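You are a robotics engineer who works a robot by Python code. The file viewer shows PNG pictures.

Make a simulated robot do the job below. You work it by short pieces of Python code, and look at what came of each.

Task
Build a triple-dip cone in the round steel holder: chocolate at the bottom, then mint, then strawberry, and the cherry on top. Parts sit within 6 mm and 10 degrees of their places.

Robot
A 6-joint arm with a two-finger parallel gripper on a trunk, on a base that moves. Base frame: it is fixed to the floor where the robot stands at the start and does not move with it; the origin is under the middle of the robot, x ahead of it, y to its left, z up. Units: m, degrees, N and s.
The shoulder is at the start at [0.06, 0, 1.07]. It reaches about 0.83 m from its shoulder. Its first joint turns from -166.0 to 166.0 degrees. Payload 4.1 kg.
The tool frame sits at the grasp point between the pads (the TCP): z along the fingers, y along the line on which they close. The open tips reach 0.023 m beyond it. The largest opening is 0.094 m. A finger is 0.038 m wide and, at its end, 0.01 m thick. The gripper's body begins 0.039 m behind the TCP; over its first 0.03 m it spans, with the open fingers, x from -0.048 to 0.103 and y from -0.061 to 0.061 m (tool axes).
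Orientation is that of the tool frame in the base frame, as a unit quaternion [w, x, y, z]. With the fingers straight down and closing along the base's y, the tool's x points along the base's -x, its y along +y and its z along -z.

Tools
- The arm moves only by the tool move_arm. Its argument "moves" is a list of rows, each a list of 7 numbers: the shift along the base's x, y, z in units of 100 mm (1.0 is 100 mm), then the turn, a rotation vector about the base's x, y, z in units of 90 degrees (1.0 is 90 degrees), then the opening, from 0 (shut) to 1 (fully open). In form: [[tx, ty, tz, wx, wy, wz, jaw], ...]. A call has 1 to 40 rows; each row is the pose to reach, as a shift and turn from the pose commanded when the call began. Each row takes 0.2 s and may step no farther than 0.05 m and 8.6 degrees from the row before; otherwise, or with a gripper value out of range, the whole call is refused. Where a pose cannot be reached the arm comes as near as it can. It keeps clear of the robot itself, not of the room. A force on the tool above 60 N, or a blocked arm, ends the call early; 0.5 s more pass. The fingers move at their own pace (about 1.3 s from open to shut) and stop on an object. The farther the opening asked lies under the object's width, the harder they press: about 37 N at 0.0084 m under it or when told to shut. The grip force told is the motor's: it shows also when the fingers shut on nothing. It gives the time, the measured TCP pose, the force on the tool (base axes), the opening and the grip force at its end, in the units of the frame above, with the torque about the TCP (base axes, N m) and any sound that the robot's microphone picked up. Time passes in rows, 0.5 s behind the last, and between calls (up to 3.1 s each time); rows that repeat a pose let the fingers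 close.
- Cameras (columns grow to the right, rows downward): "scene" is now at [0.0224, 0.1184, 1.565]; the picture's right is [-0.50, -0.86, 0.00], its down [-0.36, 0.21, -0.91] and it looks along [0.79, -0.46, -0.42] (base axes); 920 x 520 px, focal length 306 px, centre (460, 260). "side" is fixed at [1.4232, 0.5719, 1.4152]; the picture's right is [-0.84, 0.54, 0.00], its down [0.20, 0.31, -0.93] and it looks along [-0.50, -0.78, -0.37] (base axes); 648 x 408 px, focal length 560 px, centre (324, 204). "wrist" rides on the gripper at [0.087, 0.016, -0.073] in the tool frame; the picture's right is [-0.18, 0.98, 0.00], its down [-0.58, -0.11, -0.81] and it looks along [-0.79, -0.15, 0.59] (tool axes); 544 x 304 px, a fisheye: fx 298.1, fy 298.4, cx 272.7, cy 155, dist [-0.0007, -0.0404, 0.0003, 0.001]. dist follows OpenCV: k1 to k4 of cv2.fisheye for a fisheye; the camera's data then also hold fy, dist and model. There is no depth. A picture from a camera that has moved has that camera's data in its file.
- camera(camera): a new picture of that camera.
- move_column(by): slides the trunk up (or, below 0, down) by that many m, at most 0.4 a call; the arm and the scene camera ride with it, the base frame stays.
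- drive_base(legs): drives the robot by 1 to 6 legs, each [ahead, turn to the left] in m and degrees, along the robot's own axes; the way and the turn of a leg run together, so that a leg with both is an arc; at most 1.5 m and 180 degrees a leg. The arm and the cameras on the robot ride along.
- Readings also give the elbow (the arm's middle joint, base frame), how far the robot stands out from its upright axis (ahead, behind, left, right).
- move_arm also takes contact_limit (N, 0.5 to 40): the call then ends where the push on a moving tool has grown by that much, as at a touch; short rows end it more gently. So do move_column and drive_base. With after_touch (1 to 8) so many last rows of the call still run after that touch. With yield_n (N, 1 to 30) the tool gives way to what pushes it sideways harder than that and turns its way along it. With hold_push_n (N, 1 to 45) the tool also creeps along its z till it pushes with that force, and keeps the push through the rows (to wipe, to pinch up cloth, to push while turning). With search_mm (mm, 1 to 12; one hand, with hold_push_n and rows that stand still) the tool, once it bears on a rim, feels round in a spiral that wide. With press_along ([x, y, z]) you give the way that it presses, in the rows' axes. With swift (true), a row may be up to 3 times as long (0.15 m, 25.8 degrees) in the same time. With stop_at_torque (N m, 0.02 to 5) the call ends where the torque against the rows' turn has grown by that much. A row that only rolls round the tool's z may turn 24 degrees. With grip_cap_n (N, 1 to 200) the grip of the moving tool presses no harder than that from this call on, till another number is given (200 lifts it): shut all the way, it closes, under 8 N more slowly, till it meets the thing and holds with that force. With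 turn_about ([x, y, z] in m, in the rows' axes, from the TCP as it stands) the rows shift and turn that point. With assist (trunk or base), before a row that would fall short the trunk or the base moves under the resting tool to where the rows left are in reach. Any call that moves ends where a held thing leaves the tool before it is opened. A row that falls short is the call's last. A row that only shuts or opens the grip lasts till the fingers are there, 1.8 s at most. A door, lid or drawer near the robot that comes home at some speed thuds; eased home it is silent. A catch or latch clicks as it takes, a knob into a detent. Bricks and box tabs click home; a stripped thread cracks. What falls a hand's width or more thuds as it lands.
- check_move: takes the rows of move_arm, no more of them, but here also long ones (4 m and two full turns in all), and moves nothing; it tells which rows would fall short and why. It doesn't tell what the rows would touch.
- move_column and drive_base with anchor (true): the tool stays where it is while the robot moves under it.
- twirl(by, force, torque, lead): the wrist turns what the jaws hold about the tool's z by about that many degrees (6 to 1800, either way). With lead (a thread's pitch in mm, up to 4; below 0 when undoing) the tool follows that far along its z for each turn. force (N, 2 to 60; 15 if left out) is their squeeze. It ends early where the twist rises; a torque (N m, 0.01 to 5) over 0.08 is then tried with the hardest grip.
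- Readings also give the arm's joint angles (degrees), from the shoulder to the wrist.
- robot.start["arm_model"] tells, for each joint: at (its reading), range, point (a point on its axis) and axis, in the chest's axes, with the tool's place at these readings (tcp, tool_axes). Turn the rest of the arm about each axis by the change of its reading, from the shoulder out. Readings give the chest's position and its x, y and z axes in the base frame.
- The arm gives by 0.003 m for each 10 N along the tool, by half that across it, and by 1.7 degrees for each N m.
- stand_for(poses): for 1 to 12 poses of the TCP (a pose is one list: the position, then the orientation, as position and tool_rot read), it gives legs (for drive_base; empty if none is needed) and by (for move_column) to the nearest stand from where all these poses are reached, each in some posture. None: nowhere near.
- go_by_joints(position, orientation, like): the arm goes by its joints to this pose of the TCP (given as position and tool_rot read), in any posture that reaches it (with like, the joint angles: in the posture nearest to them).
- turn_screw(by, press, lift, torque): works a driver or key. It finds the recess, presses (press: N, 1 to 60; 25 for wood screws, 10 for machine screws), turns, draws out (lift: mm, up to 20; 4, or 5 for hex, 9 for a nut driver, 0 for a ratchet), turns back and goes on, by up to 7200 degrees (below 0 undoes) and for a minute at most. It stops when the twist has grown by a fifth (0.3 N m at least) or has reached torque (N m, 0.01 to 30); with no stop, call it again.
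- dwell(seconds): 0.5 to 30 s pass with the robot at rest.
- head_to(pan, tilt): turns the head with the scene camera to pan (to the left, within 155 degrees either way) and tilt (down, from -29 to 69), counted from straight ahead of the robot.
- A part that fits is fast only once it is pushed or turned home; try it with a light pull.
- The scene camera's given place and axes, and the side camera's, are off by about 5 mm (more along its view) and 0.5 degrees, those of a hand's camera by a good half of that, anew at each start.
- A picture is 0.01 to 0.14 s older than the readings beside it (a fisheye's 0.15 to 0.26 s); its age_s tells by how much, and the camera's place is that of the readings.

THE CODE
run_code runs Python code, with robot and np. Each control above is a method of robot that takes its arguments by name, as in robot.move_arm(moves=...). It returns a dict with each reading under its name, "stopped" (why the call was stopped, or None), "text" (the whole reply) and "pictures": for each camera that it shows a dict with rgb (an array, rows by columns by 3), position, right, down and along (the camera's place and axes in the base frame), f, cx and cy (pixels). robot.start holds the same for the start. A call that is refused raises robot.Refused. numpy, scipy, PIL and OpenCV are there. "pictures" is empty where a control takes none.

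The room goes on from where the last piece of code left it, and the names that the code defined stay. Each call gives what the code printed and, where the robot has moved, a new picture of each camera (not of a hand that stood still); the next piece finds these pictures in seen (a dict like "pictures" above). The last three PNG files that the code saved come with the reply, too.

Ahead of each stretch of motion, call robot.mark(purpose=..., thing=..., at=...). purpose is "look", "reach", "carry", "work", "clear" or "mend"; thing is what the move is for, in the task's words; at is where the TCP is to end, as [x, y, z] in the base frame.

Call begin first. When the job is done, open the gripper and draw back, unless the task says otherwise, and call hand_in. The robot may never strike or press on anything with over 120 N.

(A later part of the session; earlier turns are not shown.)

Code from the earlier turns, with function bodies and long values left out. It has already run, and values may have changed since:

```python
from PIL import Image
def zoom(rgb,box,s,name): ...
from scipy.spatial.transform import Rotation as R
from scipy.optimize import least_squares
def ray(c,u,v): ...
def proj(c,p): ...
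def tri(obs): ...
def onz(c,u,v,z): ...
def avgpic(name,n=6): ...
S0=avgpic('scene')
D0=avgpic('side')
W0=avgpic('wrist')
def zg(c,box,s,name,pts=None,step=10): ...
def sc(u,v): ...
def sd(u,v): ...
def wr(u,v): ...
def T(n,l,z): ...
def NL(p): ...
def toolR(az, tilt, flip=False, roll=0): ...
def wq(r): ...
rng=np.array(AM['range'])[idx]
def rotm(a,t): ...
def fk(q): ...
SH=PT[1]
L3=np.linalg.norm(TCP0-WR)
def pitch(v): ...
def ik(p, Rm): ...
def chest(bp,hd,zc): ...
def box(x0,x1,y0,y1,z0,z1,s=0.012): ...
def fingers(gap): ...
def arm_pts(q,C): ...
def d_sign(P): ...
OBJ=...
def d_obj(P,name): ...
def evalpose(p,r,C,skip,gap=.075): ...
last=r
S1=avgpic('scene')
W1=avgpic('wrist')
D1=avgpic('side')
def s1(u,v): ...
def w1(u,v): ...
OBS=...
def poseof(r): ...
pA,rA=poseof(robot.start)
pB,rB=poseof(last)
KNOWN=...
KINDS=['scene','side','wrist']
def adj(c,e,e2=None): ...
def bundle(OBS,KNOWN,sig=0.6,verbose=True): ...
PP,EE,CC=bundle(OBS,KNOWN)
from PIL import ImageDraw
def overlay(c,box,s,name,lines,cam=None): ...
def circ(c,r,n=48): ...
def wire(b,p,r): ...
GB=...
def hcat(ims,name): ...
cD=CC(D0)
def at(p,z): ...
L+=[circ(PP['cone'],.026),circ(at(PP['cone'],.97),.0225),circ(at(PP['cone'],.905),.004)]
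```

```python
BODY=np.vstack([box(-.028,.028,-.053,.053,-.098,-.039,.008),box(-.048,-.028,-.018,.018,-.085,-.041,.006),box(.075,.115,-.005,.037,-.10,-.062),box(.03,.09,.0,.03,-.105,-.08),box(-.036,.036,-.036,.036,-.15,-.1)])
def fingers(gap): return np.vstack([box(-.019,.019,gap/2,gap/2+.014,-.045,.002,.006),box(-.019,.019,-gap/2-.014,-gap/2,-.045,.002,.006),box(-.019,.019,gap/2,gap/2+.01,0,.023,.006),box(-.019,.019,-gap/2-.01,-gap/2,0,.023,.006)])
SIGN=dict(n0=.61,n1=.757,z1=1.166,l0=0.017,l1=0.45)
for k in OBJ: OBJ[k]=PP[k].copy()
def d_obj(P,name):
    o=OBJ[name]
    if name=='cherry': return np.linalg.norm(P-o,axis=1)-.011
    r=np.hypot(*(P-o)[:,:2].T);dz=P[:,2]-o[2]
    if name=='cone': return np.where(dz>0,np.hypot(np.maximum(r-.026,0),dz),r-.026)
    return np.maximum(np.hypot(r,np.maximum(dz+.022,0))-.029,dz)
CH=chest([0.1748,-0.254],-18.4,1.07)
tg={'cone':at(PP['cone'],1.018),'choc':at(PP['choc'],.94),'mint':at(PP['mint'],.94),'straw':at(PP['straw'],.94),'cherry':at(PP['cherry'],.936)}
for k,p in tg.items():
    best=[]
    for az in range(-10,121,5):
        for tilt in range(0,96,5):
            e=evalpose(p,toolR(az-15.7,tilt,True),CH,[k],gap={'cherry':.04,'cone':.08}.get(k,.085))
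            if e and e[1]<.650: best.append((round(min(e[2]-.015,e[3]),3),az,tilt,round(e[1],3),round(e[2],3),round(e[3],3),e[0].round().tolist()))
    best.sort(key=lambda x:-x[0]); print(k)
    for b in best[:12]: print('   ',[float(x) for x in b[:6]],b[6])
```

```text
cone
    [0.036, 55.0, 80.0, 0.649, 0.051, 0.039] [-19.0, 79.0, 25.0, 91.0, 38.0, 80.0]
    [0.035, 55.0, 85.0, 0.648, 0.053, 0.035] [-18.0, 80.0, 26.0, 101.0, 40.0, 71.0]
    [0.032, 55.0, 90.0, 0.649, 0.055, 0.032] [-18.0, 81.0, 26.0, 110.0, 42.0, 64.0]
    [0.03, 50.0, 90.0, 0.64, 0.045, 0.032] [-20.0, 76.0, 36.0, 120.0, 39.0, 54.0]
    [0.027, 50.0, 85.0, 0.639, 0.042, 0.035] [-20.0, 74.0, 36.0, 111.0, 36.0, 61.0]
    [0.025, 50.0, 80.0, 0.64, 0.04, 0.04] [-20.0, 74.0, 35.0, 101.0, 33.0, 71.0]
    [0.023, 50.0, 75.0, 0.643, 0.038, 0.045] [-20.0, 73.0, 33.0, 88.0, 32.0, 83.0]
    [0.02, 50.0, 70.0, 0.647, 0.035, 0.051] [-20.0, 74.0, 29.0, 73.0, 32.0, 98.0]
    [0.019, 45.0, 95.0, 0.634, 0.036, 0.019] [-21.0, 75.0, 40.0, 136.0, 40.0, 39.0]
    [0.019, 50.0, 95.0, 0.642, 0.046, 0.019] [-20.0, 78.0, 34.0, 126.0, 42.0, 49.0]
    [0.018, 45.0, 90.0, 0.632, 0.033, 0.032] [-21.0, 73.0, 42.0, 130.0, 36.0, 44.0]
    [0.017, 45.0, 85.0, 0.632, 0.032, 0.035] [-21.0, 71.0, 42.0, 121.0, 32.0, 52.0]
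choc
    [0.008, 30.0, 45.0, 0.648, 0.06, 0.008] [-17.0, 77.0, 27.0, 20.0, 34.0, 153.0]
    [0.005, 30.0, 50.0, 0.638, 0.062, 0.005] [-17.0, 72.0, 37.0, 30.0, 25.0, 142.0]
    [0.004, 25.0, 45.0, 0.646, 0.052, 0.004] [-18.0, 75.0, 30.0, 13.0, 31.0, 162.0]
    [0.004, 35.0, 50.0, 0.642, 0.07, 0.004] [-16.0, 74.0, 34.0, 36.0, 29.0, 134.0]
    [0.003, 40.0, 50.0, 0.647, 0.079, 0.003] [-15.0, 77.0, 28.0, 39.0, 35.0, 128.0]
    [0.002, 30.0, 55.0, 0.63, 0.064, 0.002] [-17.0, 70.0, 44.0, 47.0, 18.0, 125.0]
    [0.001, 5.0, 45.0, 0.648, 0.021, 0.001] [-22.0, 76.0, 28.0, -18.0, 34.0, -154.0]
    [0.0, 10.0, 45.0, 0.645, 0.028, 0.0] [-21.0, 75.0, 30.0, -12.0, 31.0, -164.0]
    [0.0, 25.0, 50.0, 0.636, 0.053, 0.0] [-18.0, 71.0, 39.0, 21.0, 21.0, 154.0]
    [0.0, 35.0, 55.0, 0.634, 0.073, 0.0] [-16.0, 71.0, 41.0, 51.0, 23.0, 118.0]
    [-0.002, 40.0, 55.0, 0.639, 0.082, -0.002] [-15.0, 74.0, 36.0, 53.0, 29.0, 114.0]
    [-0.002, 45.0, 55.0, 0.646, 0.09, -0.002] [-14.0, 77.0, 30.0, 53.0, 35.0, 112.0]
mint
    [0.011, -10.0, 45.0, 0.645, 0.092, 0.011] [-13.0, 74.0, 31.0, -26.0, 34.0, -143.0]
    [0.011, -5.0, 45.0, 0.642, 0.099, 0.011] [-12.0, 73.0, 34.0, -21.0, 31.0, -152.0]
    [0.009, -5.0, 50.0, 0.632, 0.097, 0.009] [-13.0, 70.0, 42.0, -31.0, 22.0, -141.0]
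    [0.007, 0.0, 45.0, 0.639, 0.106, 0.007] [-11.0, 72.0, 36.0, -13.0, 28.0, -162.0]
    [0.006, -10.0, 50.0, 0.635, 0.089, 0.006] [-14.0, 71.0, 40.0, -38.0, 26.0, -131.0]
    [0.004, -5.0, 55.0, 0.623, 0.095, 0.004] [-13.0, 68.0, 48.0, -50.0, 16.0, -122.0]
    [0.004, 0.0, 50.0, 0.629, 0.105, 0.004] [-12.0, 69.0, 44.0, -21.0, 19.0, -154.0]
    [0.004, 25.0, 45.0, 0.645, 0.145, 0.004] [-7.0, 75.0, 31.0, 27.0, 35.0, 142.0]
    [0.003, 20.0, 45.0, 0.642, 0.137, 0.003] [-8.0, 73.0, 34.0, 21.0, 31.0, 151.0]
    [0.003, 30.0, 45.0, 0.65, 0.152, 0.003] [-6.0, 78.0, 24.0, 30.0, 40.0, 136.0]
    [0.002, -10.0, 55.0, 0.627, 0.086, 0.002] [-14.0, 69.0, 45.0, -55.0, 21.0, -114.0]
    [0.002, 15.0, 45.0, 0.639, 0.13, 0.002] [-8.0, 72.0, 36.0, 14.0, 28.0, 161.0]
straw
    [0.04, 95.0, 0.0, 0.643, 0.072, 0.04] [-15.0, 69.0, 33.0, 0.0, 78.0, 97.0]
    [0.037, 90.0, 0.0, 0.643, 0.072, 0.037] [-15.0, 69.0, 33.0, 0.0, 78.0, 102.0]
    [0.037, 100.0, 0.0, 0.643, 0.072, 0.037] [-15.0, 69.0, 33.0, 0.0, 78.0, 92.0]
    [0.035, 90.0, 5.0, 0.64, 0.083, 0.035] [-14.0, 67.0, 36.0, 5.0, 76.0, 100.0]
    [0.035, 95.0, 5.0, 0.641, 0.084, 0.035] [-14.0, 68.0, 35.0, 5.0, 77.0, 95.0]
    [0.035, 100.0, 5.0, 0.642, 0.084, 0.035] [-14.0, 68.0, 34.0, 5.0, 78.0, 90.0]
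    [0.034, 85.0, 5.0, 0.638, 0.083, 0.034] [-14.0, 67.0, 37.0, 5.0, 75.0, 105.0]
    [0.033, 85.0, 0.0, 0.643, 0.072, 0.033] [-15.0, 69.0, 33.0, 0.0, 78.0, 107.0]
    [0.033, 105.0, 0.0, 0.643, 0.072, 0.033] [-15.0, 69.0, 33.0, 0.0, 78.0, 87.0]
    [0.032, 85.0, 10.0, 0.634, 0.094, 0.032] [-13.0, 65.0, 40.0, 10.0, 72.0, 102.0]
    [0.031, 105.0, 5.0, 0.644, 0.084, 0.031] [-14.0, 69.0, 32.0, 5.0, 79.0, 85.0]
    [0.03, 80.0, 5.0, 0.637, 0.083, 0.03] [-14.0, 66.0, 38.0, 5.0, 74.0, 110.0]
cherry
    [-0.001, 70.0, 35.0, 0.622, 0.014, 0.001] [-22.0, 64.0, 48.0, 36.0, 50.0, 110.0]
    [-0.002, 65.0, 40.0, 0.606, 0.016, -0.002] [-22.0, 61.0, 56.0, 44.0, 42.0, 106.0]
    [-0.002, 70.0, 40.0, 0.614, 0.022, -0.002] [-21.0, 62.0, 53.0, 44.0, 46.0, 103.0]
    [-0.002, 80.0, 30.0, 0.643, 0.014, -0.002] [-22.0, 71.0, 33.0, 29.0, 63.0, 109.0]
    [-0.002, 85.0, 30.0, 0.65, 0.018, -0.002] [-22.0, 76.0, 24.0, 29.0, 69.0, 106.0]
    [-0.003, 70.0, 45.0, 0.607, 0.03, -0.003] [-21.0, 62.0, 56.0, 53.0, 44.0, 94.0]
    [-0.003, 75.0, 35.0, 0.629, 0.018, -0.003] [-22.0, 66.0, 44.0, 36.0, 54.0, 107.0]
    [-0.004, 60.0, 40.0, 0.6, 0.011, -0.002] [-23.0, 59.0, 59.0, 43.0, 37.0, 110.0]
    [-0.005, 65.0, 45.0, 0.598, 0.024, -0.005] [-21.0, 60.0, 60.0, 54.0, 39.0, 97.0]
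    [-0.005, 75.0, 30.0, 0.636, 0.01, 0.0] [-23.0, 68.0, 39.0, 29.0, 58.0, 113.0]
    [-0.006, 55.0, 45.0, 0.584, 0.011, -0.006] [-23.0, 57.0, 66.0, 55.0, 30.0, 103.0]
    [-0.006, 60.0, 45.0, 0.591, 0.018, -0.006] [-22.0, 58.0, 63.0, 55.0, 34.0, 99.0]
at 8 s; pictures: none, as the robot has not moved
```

```python
from scipy.ndimage import gaussian_filter1d
from scipy.spatial.transform import Slerp
def TR(az,tilt,roll=0): return toolR(az-15.7,tilt,True,roll)
def densify(wps,blend=0.6,vp=0.045,va=8.0):
    P=[wps[0][0]];Q=[wps[0][1].as_quat()]
    for (a,ra),(b,rb) in zip(wps[:-1],wps[1:]):
        n=max(1,int(np.ceil(20*max(np.linalg.norm(b-a)/vp,np.degrees((rb*ra.inv()).magnitude())/va))))
        t=np.linspace(0,1,n+1)[1:]; P+=list(a+(b-a)*t[:,None]); Q+=list(Slerp([0,1],R.concatenate([ra,rb]))(t).as_quat())
    P=np.array(P);Q=np.array(Q)
    for i in range(1,len(Q)):
        if Q[i]@Q[i-1]<0: Q[i]*=-1
    if blend>0:
        m=int(20*blend*4)+2; X=np.hstack([P,Q]); X=np.vstack([np.repeat(X[:1],m,0),X,np.repeat(X[-1:],m,0)])
        X=gaussian_filter1d(X,20*blend,axis=0,mode='nearest'); P=X[:,:3];Q=X[:,3:]
    return P,R.from_quat(Q)
def timed(wps,blend=0.6,vp=0.042,va=7.5,acc=0.35,v0=0.0,v1=0.0):
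    P,Rs=densify(wps,blend,vp,va)
    ds=np.maximum(np.linalg.norm(np.diff(P,axis=0),axis=1)/vp,np.degrees((Rs[1:]*Rs[:-1].inv()).magnitude())/va)
    s=np.r_[0,np.cumsum(ds+1e-9)];S=s[-1]
    g=np.linspace(0,S,800);gm=(g[1:]+g[:-1])/2
    v=np.minimum(1,np.minimum(np.sqrt(v0**2+2*acc*gm),np.sqrt(v1**2+2*acc*(S-gm))));tt=np.r_[0,np.cumsum(np.diff(g)/v)]
    n=max(1,int(np.ceil(tt[-1])));ss=np.interp(np.linspace(0,tt[-1],n+1)[1:],tt,g)
    Pn=np.stack([np.interp(ss,s,P[:,i]) for i in range(3)],1);Rn=Slerp(s,Rs)(np.clip(ss,0,S))
    out=[(Pn[i],Rn[i]) for i in range(n)];out[-1]=wps[-1];return out
CMD=[pB.copy(),rB]
def rows_of(path,jaw):
    jaw=np.broadcast_to(jaw,(len(path),))
    return [list(map(float,np.r_[(p-CMD[0])*10,(r*CMD[1].inv()).as_rotvec()/(np.pi/2),j])) for (p,r),j in zip(path,jaw)]
def go(path,jaw,quiet=False,**kw):
    global last
    r=robot.move_arm(moves=rows_of(path,jaw),**kw);last=r
    p,rr=poseof(r)
    if r['stopped']: CMD[0],CMD[1]=p,rr
    else: CMD[0],CMD[1]=np.array(path[-1][0]),path[-1][1]
    if not quiet:
        print(r['text']);print('err mm',((p-path[-1][0])*1000).round(1),'deg',np.degrees((rr*path[-1][1].inv()).as_rotvec()).round(2))
    return r
HOLD=at(PP['ring'],.977)
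def d_stack(P,top):
    r=np.hypot(*(P-HOLD)[:,:2].T);dz=P[:,2]-top
    return np.where(dz>0,np.hypot(np.maximum(r-.03,0),dz),r-.03)
def audit(path,skip,gap=.094,top=.977,held=None,C=None,every=1):
    C=C or CH;cp,cR=C
    for i,(p,r) in enumerate(path):
        if i%every and i!=len(path)-1: continue
        Rm=r.as_matrix();sols=[s for s in ik(cR.T@(p-cp),cR.T@Rm) if s[4]>0]
        if not sols: print(i,'unreachable',NL(p).round(3));continue
        q=sols[0];pts,rad=arm_pts(q,C);H=np.vstack([BODY,fingers(gap)])@Rm.T+p
        if held is not None: H=np.vstack([H,held@Rm.T+p])
        ob={k:d_obj(H,k).min() for k in OBJ if k not in skip};k=min(ob,key=ob.get) 
        lim='' if np.all(q>rng[:,0]+2) and np.all(q<rng[:,1]-2) else 'LIMIT'
        print(i,NL(p).round(3),q.round().astype(int),'sign arm %.3f hand %.3f | %s %.3f | stack arm %.3f hand %.3f | zmin %.3f'%((d_sign(pts)-rad).min(),d_sign(H).min(),k,ob[k],(d_stack(pts,top)-rad).min(),d_stack(H,top).min(),H[:,2].min()),lim)
def qpose(q,C=None):
    cp,cR=C or CH;p,Rm,_=fk(q);return cp+cR@p,R.from_matrix(cR@Rm)
def qof(p,r,C=None):
    cp,cR=C or CH;return [s for s in ik(cR.T@(p-cp),cR.T@r.as_matrix()) if s[4]>0][0]
rc=TR(52,85);pc=at(PP['cone'],1.019)-rc.apply([0,0,1])*0.002
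pre=pc-rc.apply([0,0,1])*0.035
pre2=pc-rc.apply([0,0,1])*0.11+[0,0,.02]
qa=qof(pB,rB);qb=qof(pre2,rc);print(qa,qb)
wps=[(pB,rB)]+[qpose(qa+(qb-qa)*t) for t in np.linspace(0,1,9)[1:-1]]+[(pre2,rc),(pre,rc)]
path=timed(wps);audit(path,['cone'])
print(robot.check_move(moves=rows_of(path+[(pc,rc),(pc+[0,0,.085],rc)],1))['text'])
for dd in ([.33,0,-.3],[0,-.33,-.3]):
    print(robot.check_move(moves=rows_of([(pB+dd,rB)],1))['text'][:300], np.linalg.norm(pB+dd+[0,0,.177]-(CH[0]+CH[1]@SH)))
```

```text
[ 3.87972060e+01  1.26183970e+00  9.35102727e+01  1.05115271e-03
  8.52234544e+01 -3.88972668e+01] [-12.4213608   50.79600029  76.45161693 119.33393538  50.25290513
  44.16383922]
0 [ 0.59  -0.449  1.21 ] [ 38   2  93   1  85 -38] sign arm 0.360 hand 0.432 | purple 0.473 | stack arm 0.324 hand 0.348 | zmin 1.186 
1 [ 0.608 -0.437  1.205] [ 37   3  93   5  84 -35] sign arm 0.360 hand 0.415 | purple 0.452 | stack arm 0.324 hand 0.335 | zmin 1.177 
2 [ 0.638 -0.419  1.196] [ 34   5  92  10  83 -31] sign arm 0.360 hand 0.389 | purple 0.420 | stack arm 0.324 hand 0.314 | zmin 1.163 
3 [ 0.67  -0.396  1.187] [ 32   8  91  16  81 -27] sign arm 0.360 hand 0.361 | purple 0.385 | stack arm 0.324 hand 0.290 | zmin 1.148 
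4 [ 0.701 -0.371  1.179] [ 29  11  90  23  79 -23] sign arm 0.360 hand 0.329 | purple 0.352 | stack arm 0.324 hand 0.270 | zmin 1.135 
5 [ 0.73  -0.345  1.172] [ 26  13  89  29  77 -18] sign arm 0.360 hand 0.299 | purple 0.323 | stack arm 0.324 hand 0.257 | zmin 1.123 
6 [ 0.756 -0.319  1.166] [ 24  16  88  35  75 -14] sign arm 0.360 hand 0.272 | purple 0.298 | stack arm 0.324 hand 0.249 | zmin 1.114 
7 [ 0.781 -0.292  1.161] [ 21  18  88  41  74 -10] sign arm 0.360 hand 0.250 | purple 0.276 | stack arm 0.323 hand 0.236 | zmin 1.106 
8 [ 0.803 -0.266  1.156] [19 21 87 47 72 -6] sign arm 0.356 hand 0.232 | purple 0.247 | stack arm 0.320 hand 0.214 | zmin 1.099 
9 [ 0.822 -0.24   1.152] [16 23 86 53 70 -2] sign arm 0.337 hand 0.219 | purple 0.218 | stack arm 0.318 hand 0.196 | zmin 1.092 
10 [ 0.841 -0.215  1.147] [14 25 85 58 68  2] sign arm 0.317 hand 0.206 | purple 0.190 | stack arm 0.310 hand 0.184 | zmin 1.085 
11 [ 0.857 -0.191  1.143] [11 28 84 64 67  6] sign arm 0.298 hand 0.188 | purple 0.168 | stack arm 0.291 hand 0.176 | zmin 1.079 
12 [ 0.871 -0.167  1.138] [ 9 30 84 69 65 10] sign arm 0.278 hand 0.168 | purple 0.151 | stack arm 0.272 hand 0.175 | zmin 1.074 
13 [ 0.885 -0.144  1.133] [ 7 32 83 74 63 13] sign arm 0.258 hand 0.150 | purple 0.140 | stack arm 0.253 hand 0.175 | zmin 1.070 
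14 [ 0.897 -0.122  1.127] [ 5 34 82 80 62 17] sign arm 0.239 hand 0.137 | straw 0.123 | stack arm 0.235 hand 0.177 | zmin 1.065 
15 [ 0.908 -0.101  1.12 ] [ 2 36 82 85 60 20] sign arm 0.220 hand 0.128 | straw 0.111 | stack arm 0.217 hand 0.178 | zmin 1.061 
16 [ 0.918 -0.08   1.113] [ 0 39 81 90 59 24] sign arm 0.201 hand 0.124 | straw 0.107 | stack arm 0.199 hand 0.178 | zmin 1.057 
17 [ 0.926 -0.06   1.104] [-2 41 80 95 57 27] sign arm 0.182 hand 0.124 | straw 0.103 | stack arm 0.182 hand 0.171 | zmin 1.053 
18 [ 0.933 -0.041  1.095] [ -4  43  79 100  56  31] sign arm 0.164 hand 0.128 | van 0.099 | stack arm 0.166 hand 0.164 | zmin 1.049 
19 [ 0.94  -0.022  1.085] [ -6  45  79 105  55  34] sign arm 0.147 hand 0.129 | straw 0.090 | stack arm 0.150 hand 0.157 | zmin 1.040 
20 [ 0.944 -0.003  1.074] [ -8  47  78 110  53  37] sign arm 0.131 hand 0.125 | straw 0.078 | stack arm 0.135 hand 0.145 | zmin 1.028 
21 [0.949 0.015 1.061] [-10  49  77 114  52  41] sign arm 0.114 hand 0.123 | straw 0.068 | stack arm 0.121 hand 0.136 | zmin 1.016 
22 [0.961 0.042 1.045] [-13  53  73 119  49  45] sign arm 0.092 hand 0.129 | van 0.051 | stack arm 0.111 hand 0.141 | zmin 1.001 
23 [0.981 0.069 1.033] [-15  59  64 118  46  48] sign arm 0.073 hand 0.139 | van 0.038 | stack arm 0.107 hand 0.163 | zmin 0.988 
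24 [0.993 0.085 1.025] [-17  64  56 117  44  51] sign arm 0.064 hand 0.150 | van 0.032 | stack arm 0.103 hand 0.179 | zmin 0.981 
25 [0.998 0.091 1.022] [-17  65  53 116  43  52] sign arm 0.060 hand 0.155 | van 0.030 | stack arm 0.100 hand 0.186 | zmin 0.978 
every row is in reach
every row is in reach 0.6257916090802603
would fall short: row 1 (row 1: the arm is stretched; short by 0.044 m and 0.0 degrees; no clear posture reaches the last pose from here; it does with the base 0.2 m ahead and 0.0 to the left; it does with the tool turned by [-27.0, -13.0, 0.0] degrees about the base axes; with assist the robot look 0.6833131977309366
at 8 s; pictures: scene, wrist, side
```

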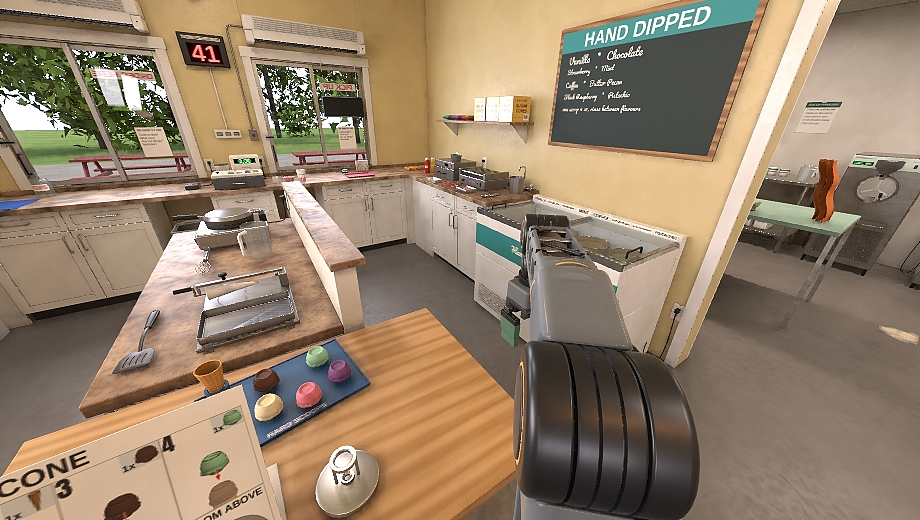

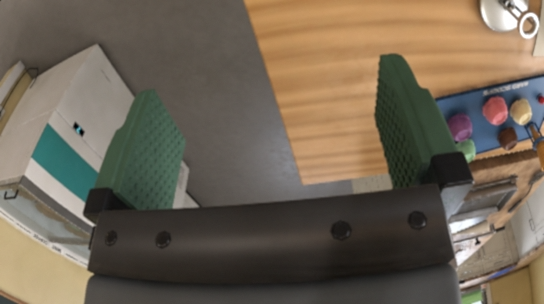

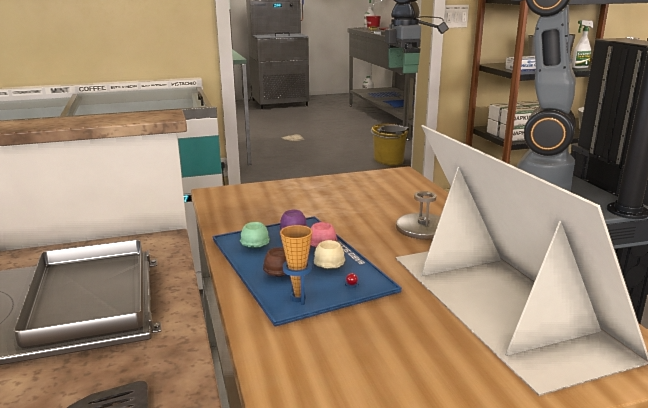

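```python
shw=CH[0]+CH[1]@SH
for rr in (rB,TR(30,45)):
  for D in (0.64,0.645,0.65,0.655,0.66,0.665,0.67,0.69):
    w=shw+D*np.array([1,0,0]);p=w+rr.apply([0,0,L3])
    print(D,robot.check_move(moves=rows_of(([] if rr is rB else path[:16:3])+[(p,rr)],1))['text'][:130])
```

```text
0.64 every row is in reach
0.645 every row is in reach
0.65 every row is in reach
0.655 every row is in reach
0.66 would fall short: row 1 (row 1: the arm is stretched; short by 0.008 m and 0.0 degrees; no clear posture reaches the last pose fro
0.665 would fall short: row 1 (row 1: the arm is stretched; short by 0.016 m and 0.0 degrees; no clear posture reaches the last pose fro
0.67 would fall short: row 1 (row 1: the arm is stretched; short by 0.023 m and 0.0 degrees; no clear posture reaches the last pose fro
0.69 would fall short: row 1 (row 1: the arm is stretched; short by 0.051 m and 0.0 degrees; no clear posture reaches the last pose fro
0.64 every row is in reach
0.645 every row is in reach
0.65 every row is in reach
0.655 every row is in reach
0.66 would fall short: row 7 (row 7: the arm is stretched; short by 0.008 m and 2.0 degrees; no clear posture reaches the last pose fro
0.665 would fall short: row 7 (row 7: the arm is stretched; short by 0.013 m and 3.0 degrees; no clear posture reaches the last pose fro
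0.67 would fall short: row 7 (row 7: the arm is stretched; short by 0.019 m and 5.0 degrees; no clear posture reaches the last pose fro
0.69 would fall short: row 7 (row 7: the arm is stretched; short by 0.042 m and 12.0 degrees; no clear posture reaches the last pose fr
at 8 s; pictures: scene, wrist, side
```

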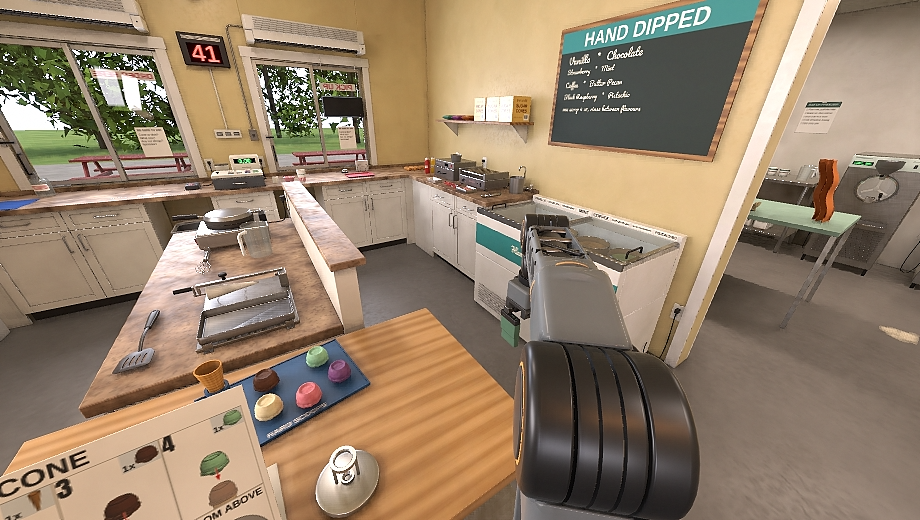

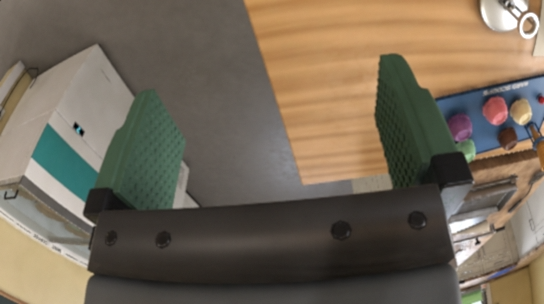

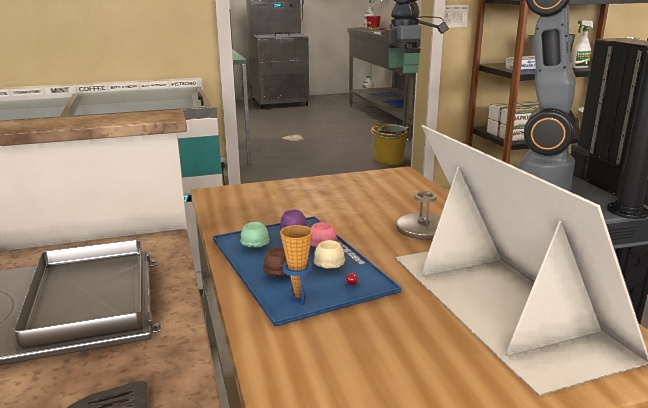

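```python
robot.mark(purpose="reach",thing="cone",at=list(map(float,pc)))
r=go(path,1.0)
W2=avgpic('wrist',4);D2=avgpic('side',4);S2=avgpic('scene',4)
W2['kind']='wrist';D2['kind']='side';S2['kind']='scene'
p2,r2=poseof(r)
def cam(c): return adj(c,EE[c['kind']])
L=[circ(PP['cone'],.026),circ(at(PP['cone'],.968),.023)]+[circ(PP[k],.017) for k in ('choc','van')]+[[PP['cherry']]]
overlay(W2,(0,0,544,304),2.5,'a.png',L,cam(W2))
overlay(D2,(230,130,450,320),5,'b.png',L+sum([wire(b,p2,r2) for b in GB[2:]],[]),cam(D2))
```

```text
t: 13.3
position: [0.9874, -0.1837, 1.0236]
tool_rot: [-0.212, 0.7, 0.23, 0.642]
wrist_force: [0.2, -0.4, -0.1]
torque: [0.01, -0.03, 0.0]
finger_gap: 0.0939
grasp_force: 0.0
joint angles: [-16.9, 65.8, 0.0, 52.4, 115.8, 42.9, 52.8]
elbow: [0.5315, -0.2822, 1.1664]
joints allow a turn about the tool's z of: [120.0, -220.0]
trunk travel left (down, up): [-0.5, 0.09]
robot x, y, heading: [0.1732, -0.2514, -18.5]
stands out: [0.81, 0.257, 0.375, 0.268]
chest position: [0.1758, -0.2552, 1.0687]
chest axes: [[0.9495, -0.3137, -0.0001], [0.3137, 0.9495, -0.0001], [0.0001, 0.0001, 1.0]]
head pan, tilt: [-30.2, 24.7]
err mm [ 1.5 -1.6  1.4] deg [ 0.11 -0.01  0.16]
at 13 s; pictures: scene, wrist, side, a.png, b.png
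```

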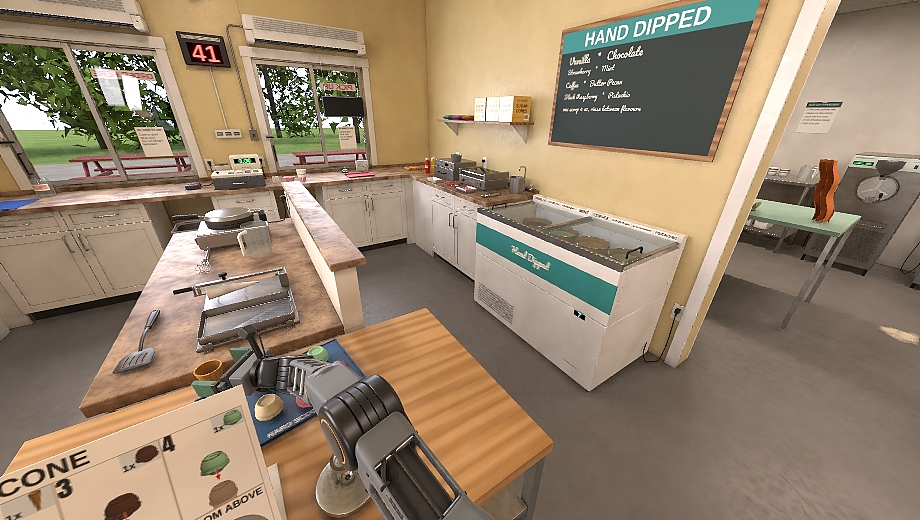

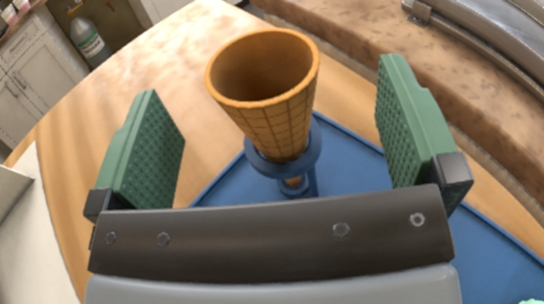

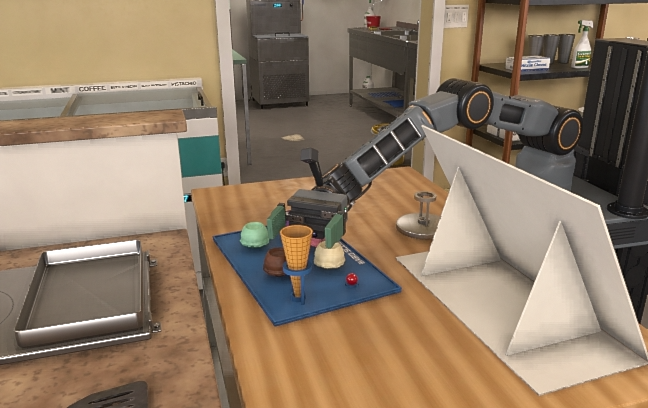

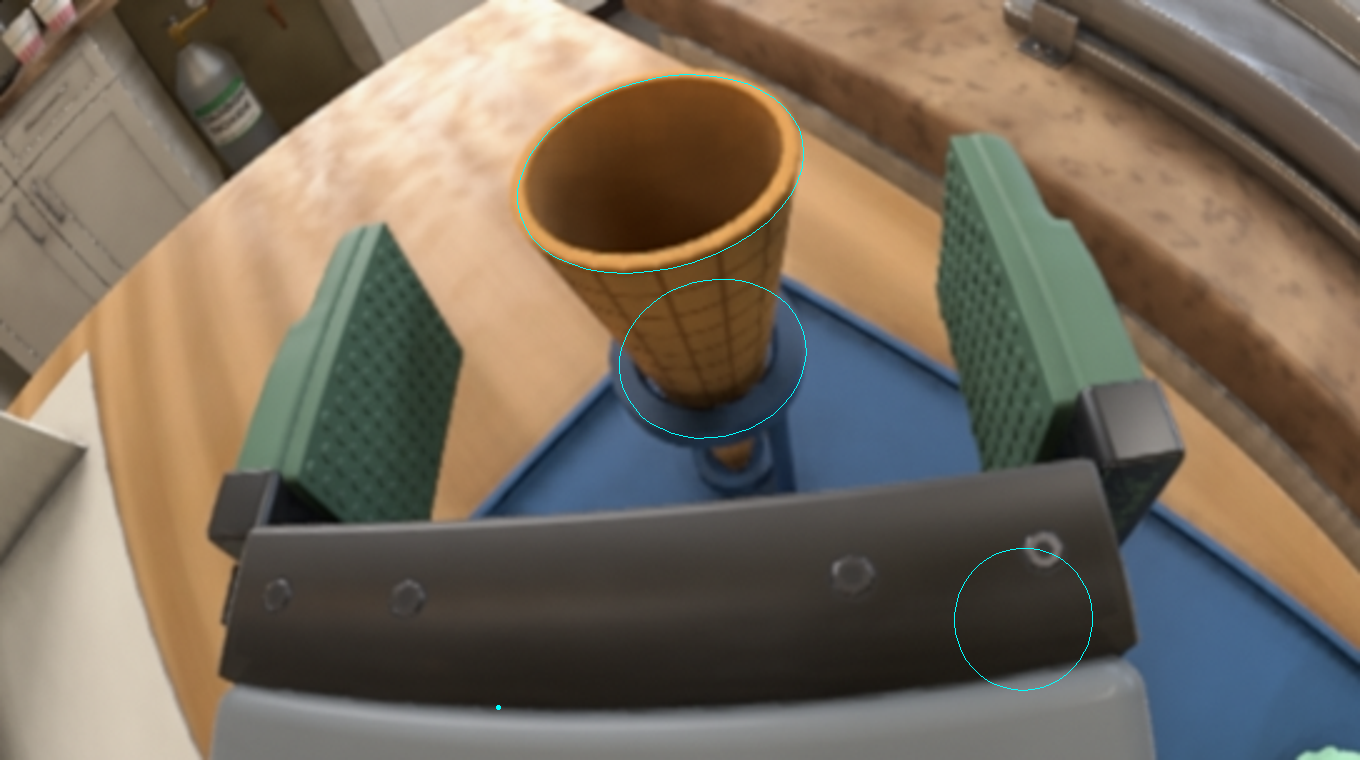

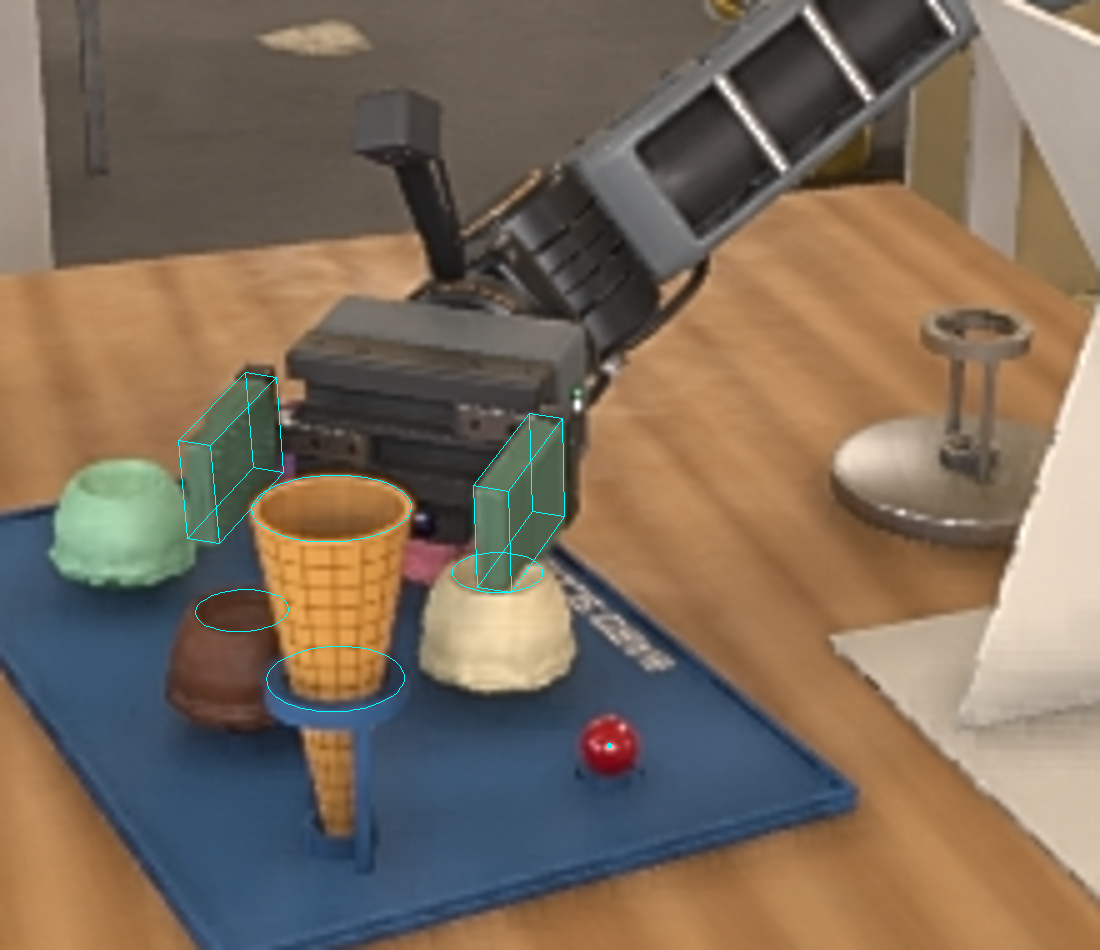

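```python
def w2(u,v): return (W2,u/2.5-.5,v/2.5-.5)
g=.0939/2
tips=[([.019,-g,.023],385,224),([-.019,-g,.023],463,352),([.019,g,.023],950,137),([-.019,g,.023],938,287)]
for t,u,v in tips: print(t,proj(cam(W2),p2+r2.apply(t))-w2(u,v)[1:],proj(W2,p2+r2.apply(t))-w2(u,v)[1:])
def fitcirc(c,pts,p0,r0,fix=None):
    def res(x):
        rr=x[3] if fix!='r' else r0; z=x[2] if fix!='z' else p0[2]
        return np.r_[[np.hypot(*(onz(c,u,v,z)[:2]-x[:2]))-rr for u,v in pts],1e-3*(x[2]-p0[2]),1e-3*(x[3]-r0)]
    s=least_squares(res,np.r_[p0,r0]);return s.x,np.abs(s.fun).max()
pts=[w2(*a)[1:] for a in [(512,195),(540,132),(600,88),(690,69),(760,84),(800,135),(790,192),(730,246),(630,271),(550,254)]]
x,e=fitcirc(cam(W2),pts,PP['cone'],.026,'z');print(x,e,r2.inv().apply(x[:3]-p2))
L=[[p2+r2.apply(t) for t in ([.019,s*g,-.025],[.019,s*g,.023],[-.019,s*g,.023],[-.019,s*g,-.025])] for s in(1,-1)]
hcat([overlay(W2,(110,70,200,220),6,None,L,cam(W2)),overlay(W2,(360,45,450,200),6,None,L,cam(W2))],'a.png')
```

```text
[0.019, -0.04695, 0.023] [ 2.86996887 -3.96000835] [ 5.82347236 -7.94280592]
[-0.019, -0.04695, 0.023] [ 4.11659924 -1.31149738] [ 6.74778714 -4.08315865]
[0.019, 0.04695, 0.023] [ 0.76062981 -2.78230305] [ 4.81019761 -6.92022345]
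[-0.019, 0.04695, 0.023] [0.10275523 2.42972389] [ 3.81103098 -0.76919146]
[ 1.01635644 -0.15899076  1.03079943  0.02681704] 0.0004977400149361912 [ 0.01042665 -0.00267862  0.0372151 ]
at 13 s; pictures: a.png
```

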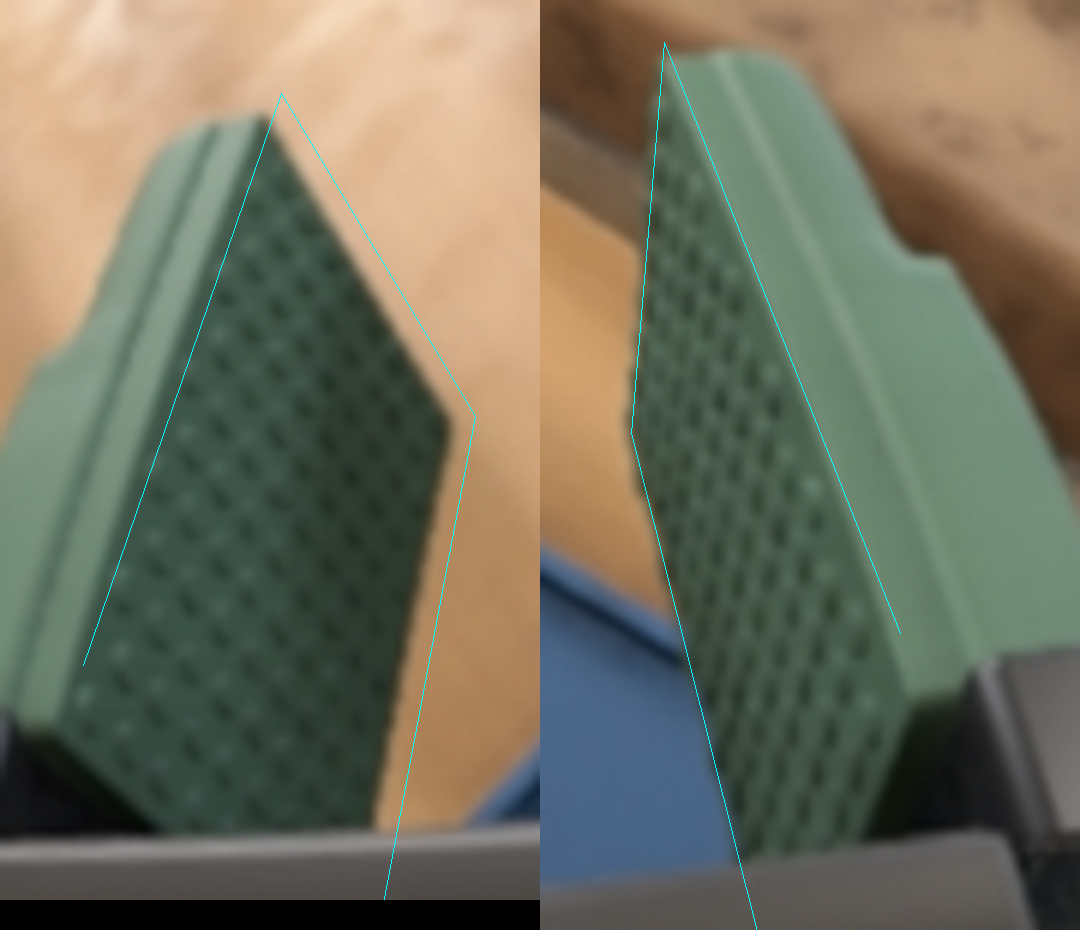

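```python
PP['cone']=x[:3].copy();OBJ['cone']=x[:3].copy()
pg=CMD[0]+rc.apply([0,-.0019,.036])
robot.mark(purpose="reach",thing="cone",at=list(map(float,pg)))
path=timed([tuple(CMD),(pg,rc)],blend=0,vp=.02)
print(len(path))
jaw=list(np.linspace(1,.8,len(path)+1)[1:])+[0]
r=go(path+[(pg,rc)],jaw,grip_cap_n=8)
W3=avgpic('wrist',3);W3['kind']='wrist';p3,r3=poseof(r)
overlay(W3,(0,0,544,304),2.5,'a.png',[circ(PP['cone'],.0268)],cam(W3))
```

```text
5
t: 16.7
position: [1.0149, -0.1606, 1.0187]
tool_rot: [-0.211, 0.7, 0.228, 0.643]
wrist_force: [0.8, -0.1, -0.3]
torque: [0.0, -0.02, -0.01]
finger_gap: 0.052
grasp_force: 8.8
joint angles: [-19.1, 75.1, 0.0, 34.8, 108.8, 37.7, 63.3]
elbow: [0.5452, -0.2689, 1.1181]
joints allow a turn about the tool's z of: [110.0, -230.0]
trunk travel left (down, up): [-0.5, 0.09]
robot x, y, heading: [0.1733, -0.2514, -18.5]
stands out: [0.811, 0.257, 0.394, 0.268]
chest position: [0.1757, -0.2552, 1.0687]
chest axes: [[0.9495, -0.3137, 0.0], [0.3137, 0.9495, -0.0001], [0.0001, 0.0001, 1.0]]
head pan, tilt: [-30.2, 24.7]
err mm [ 1.2 -1.3 -0.4] deg [ 0.21 -0.07 -0.1 ]
at 17 s; pictures: scene, wrist, side, a.png
```

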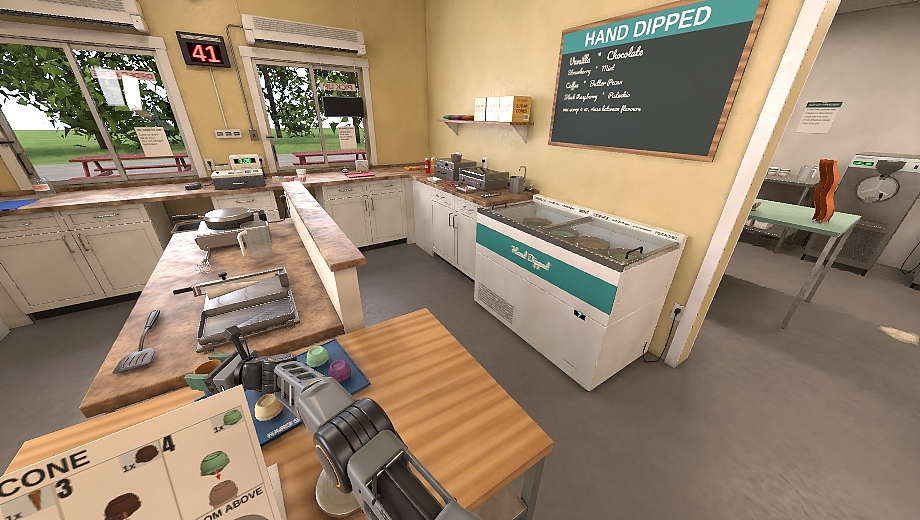

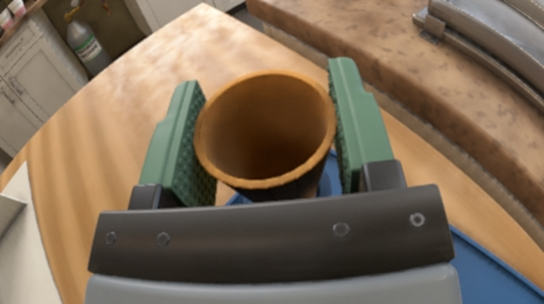

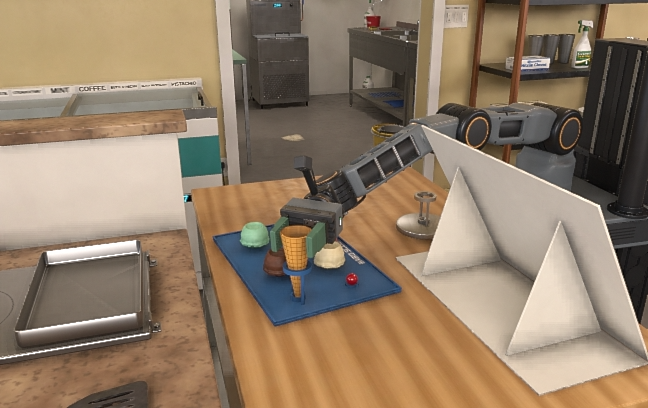

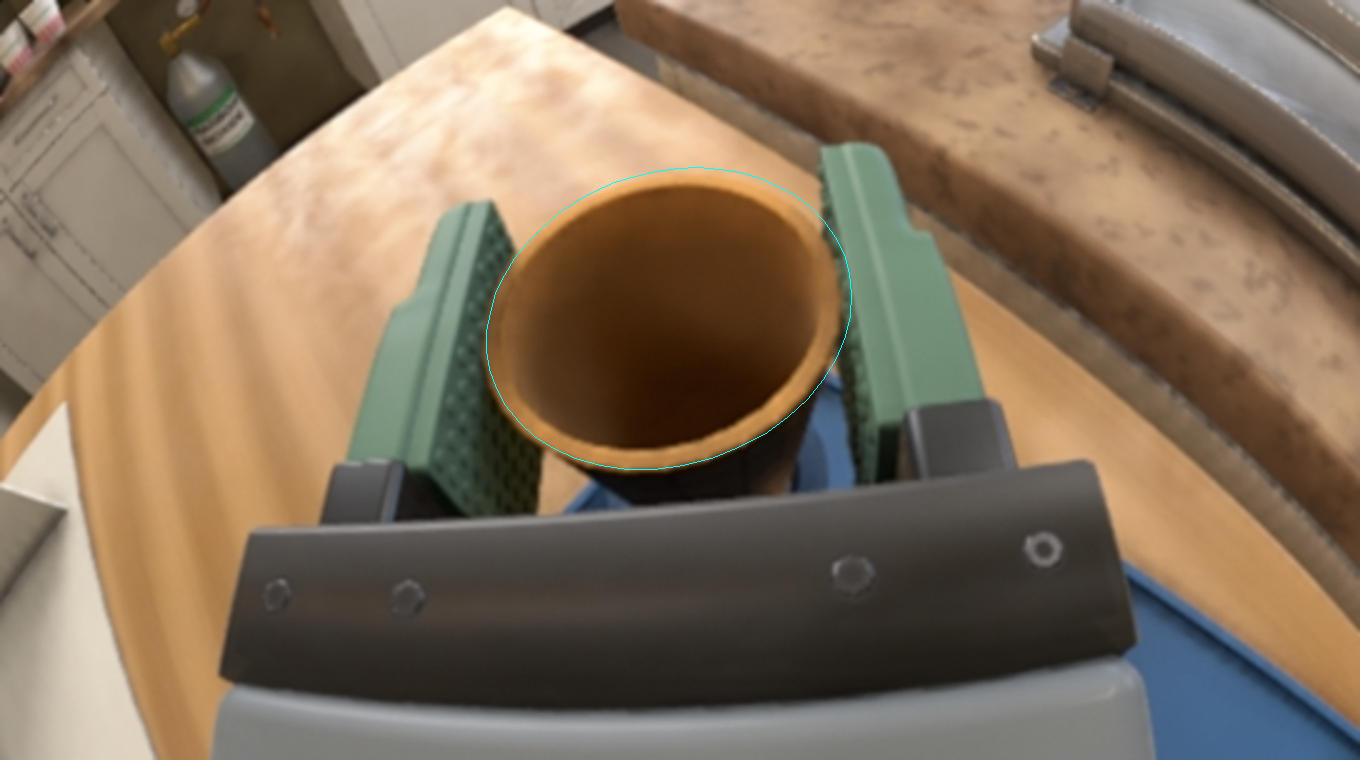

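```python
conepts=np.vstack([circ(at(PP['cone'],z),.003+(.0235)*(z-.904)/.127,12) for z in np.linspace(.904,1.031,10)])
held=r3.inv().apply(conepts-p3)
cone_in=r3.inv().apply(at(PP['cone'],1.0305)-p3);print(cone_in)
rh=TR(64,85)
ph=at(PP['ring'],1.106);ph[:2]-=rh.apply(cone_in)[:2]
ph-=np.array([.0012,-.0013,0])
p=CMD[0]
wps=[tuple(CMD),(p+[0,0,.10],rc),(T(.93,-.02,1.125),TR(55,85)),(T(.80,-.085,1.125),TR(60,85)),(at(ph,1.125),rh),(ph,rh)]
path=timed(wps,blend=.35,vp=.038,acc=.25);audit(path,['cone'],gap=.052,held=held)
print(robot.check_move(moves=rows_of(path+[(at(ph,1.02),rh)],0))['text'])
for pp,rr in path[:8]: print(((pp-p)*1000).round(1))
```

```text
[ 0.01193589 -0.00046436  0.00112686]
0 [1.019 0.121 1.025] [-19  74  35 108  37  64] sign arm 0.045 hand 0.170 | van 0.040 | stack arm 0.088 hand 0.218 | zmin 0.910 
1 [1.019 0.121 1.04 ] [-19  73  36 107  37  66] sign arm 0.043 hand 0.163 | van 0.053 | stack arm 0.097 hand 0.220 | zmin 0.925 
2 [1.019 0.121 1.065] [-19  71  36 104  37  69] sign arm 0.041 hand 0.153 | choc 0.069 | stack arm 0.109 hand 0.226 | zmin 0.950 
3 [1.019 0.121 1.098] [-19  68  35  99  36  75] sign arm 0.038 hand 0.145 | choc 0.081 | stack arm 0.122 hand 0.237 | zmin 0.984 
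4 [1.006 0.1   1.12 ] [-18  60  46 103  38  70] sign arm 0.050 hand 0.131 | choc 0.081 | stack arm 0.165 hand 0.229 | zmin 1.005 
5 [0.985 0.068 1.121] [-15  53  59 107  43  63] sign arm 0.073 hand 0.120 | choc 0.071 | stack arm 0.171 hand 0.205 | zmin 1.007 
6 [0.965 0.036 1.123] [-12  47  69 109  47  58] sign arm 0.097 hand 0.113 | van 0.058 | stack arm 0.171 hand 0.185 | zmin 1.008 
7 [0.945 0.004 1.124] [ -9  43  77 109  52  56] sign arm 0.123 hand 0.108 | van 0.059 | stack arm 0.164 hand 0.171 | zmin 1.009 
8 [ 0.92  -0.024  1.125] [ -6  38  85 108  56  53] sign arm 0.148 hand 0.105 | straw 0.061 | stack arm 0.158 hand 0.160 | zmin 1.010 
9 [ 0.887 -0.042  1.125] [ -4  33  93 108  60  50] sign arm 0.160 hand 0.089 | straw 0.062 | stack arm 0.150 hand 0.147 | zmin 1.010 
10 [ 0.853 -0.058  1.125] [ -2  28 101 107  63  48] sign arm 0.175 hand 0.085 | straw 0.076 | stack arm 0.147 hand 0.137 | zmin 1.010 
11 [ 0.819 -0.075  1.125] [  1  24 108 105  67  46] sign arm 0.194 hand 0.073 | straw 0.101 | stack arm 0.148 hand 0.114 | zmin 1.010 
12 [ 0.783 -0.086  1.125] [  3  19 116 104  70  44] sign arm 0.210 hand 0.066 | straw 0.131 | stack arm 0.151 hand 0.079 | zmin 1.010 
13 [ 0.746 -0.089  1.125] [  4  14 123 103  72  42] sign arm 0.221 hand 0.069 | straw 0.165 | stack arm 0.154 hand 0.047 | zmin 1.010 
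14 [ 0.712 -0.092  1.125] [  6  10 129 101  74  40] sign arm 0.233 hand 0.079 | straw 0.196 | stack arm 0.161 hand 0.033 | zmin 1.010 
15 [ 0.688 -0.094  1.123] [  7   7 133 100  75  39] sign arm 0.243 hand 0.090 | straw 0.218 | stack arm 0.166 hand 0.031 | zmin 1.008 
16 [ 0.679 -0.095  1.112] [  7   8 135 100  76  36] sign arm 0.244 hand 0.092 | straw 0.223 | stack arm 0.161 hand 0.020 | zmin 0.997 
17 [ 0.678 -0.095  1.106] [  7   8 136 100  77  35] sign arm 0.244 hand 0.091 | straw 0.223 | stack arm 0.157 hand 0.014 | zmin 0.991 
every row is in reach
[0.  0.  5.8]
[ 0.  0. 21.]
[ 0.   0.  45.5]
[-0.3 -0.2 79.3]
[-18.6 -16.8 100.7]
[-46.6 -42.  102.2]
[-74.7 -67.3 103.6]
[-102.7  -92.5  104.9]
at 17 s; pictures: scene, wrist, side
```

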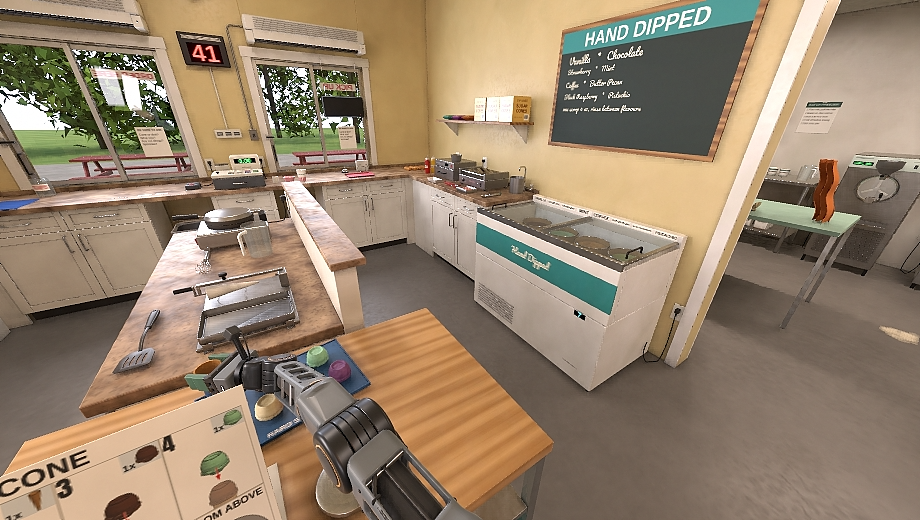

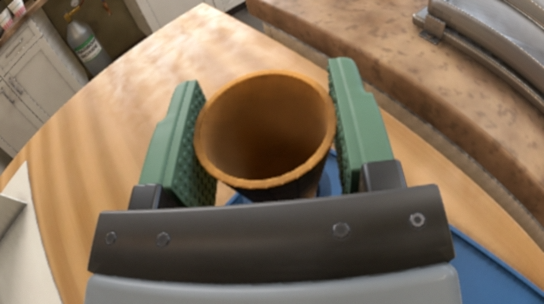

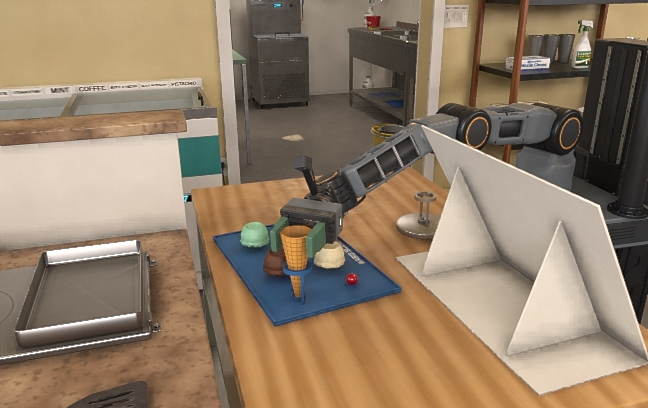

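```python
robot.mark(purpose="carry",thing="cone",at=list(map(float,at(ph,1.024))))
r=go(path,0)
def snap(n=4):
    o=[]
    for k in ('wrist','side','scene'):
        c=avgpic(k,n);c['kind']=k;o.append(c)
    return o
W4,D4,S4=snap();p4,r4=poseof(r)
tip=p4+r4.apply(r3.inv().apply(at(PP['cone'],.904)-p3));top=p4+r4.apply(cone_in);print(tip,top)
L=[circ(top,.0265),circ(tip,.003),circ(PP['ring'],.0215),circ(PP['socket'],.01),[PP['ring']]]
hcat([overlay(D4,(385,105,465,245),7,None,L,cam(D4)),overlay(S4,(280,400,400,520),7,None,L,cam(S4))],'a.png')
overlay(W4,(0,0,544,304),2.5,'b.png',L,cam(W4))
```

```text
t: 20.8
position: [0.6263, -0.2746, 1.1055]
tool_rot: [-0.274, 0.674, 0.301, 0.617]
wrist_force: [-0.8, 0.3, -0.9]
torque: [0.01, 0.02, 0.0]
finger_gap: 0.052
grasp_force: 9.2
joint angles: [7.3, 8.3, 0.0, 136.0, 100.5, 76.5, 35.1]
elbow: [0.3069, -0.3111, 1.3692]
joints allow a turn about the tool's z of: [130.0, -200.0]
trunk travel left (down, up): [-0.5, 0.09]
robot x, y, heading: [0.1733, -0.2514, -18.5]
stands out: [0.478, 0.257, 0.268, 0.268]
chest position: [0.1757, -0.2552, 1.0687]
chest axes: [[0.9495, -0.3137, 0.0], [0.3137, 0.9495, -0.0001], [0.0, 0.0001, 1.0]]
head pan, tilt: [-30.2, 24.7]
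err mm [-0.6  0.2 -0.5] deg [-0.16 -0.02 -0.28]
[ 0.62737227 -0.27348543  0.99078989] [ 0.62739825 -0.27264846  1.11728712]
at 21 s; pictures: scene, wrist, side, a.png, b.png
```

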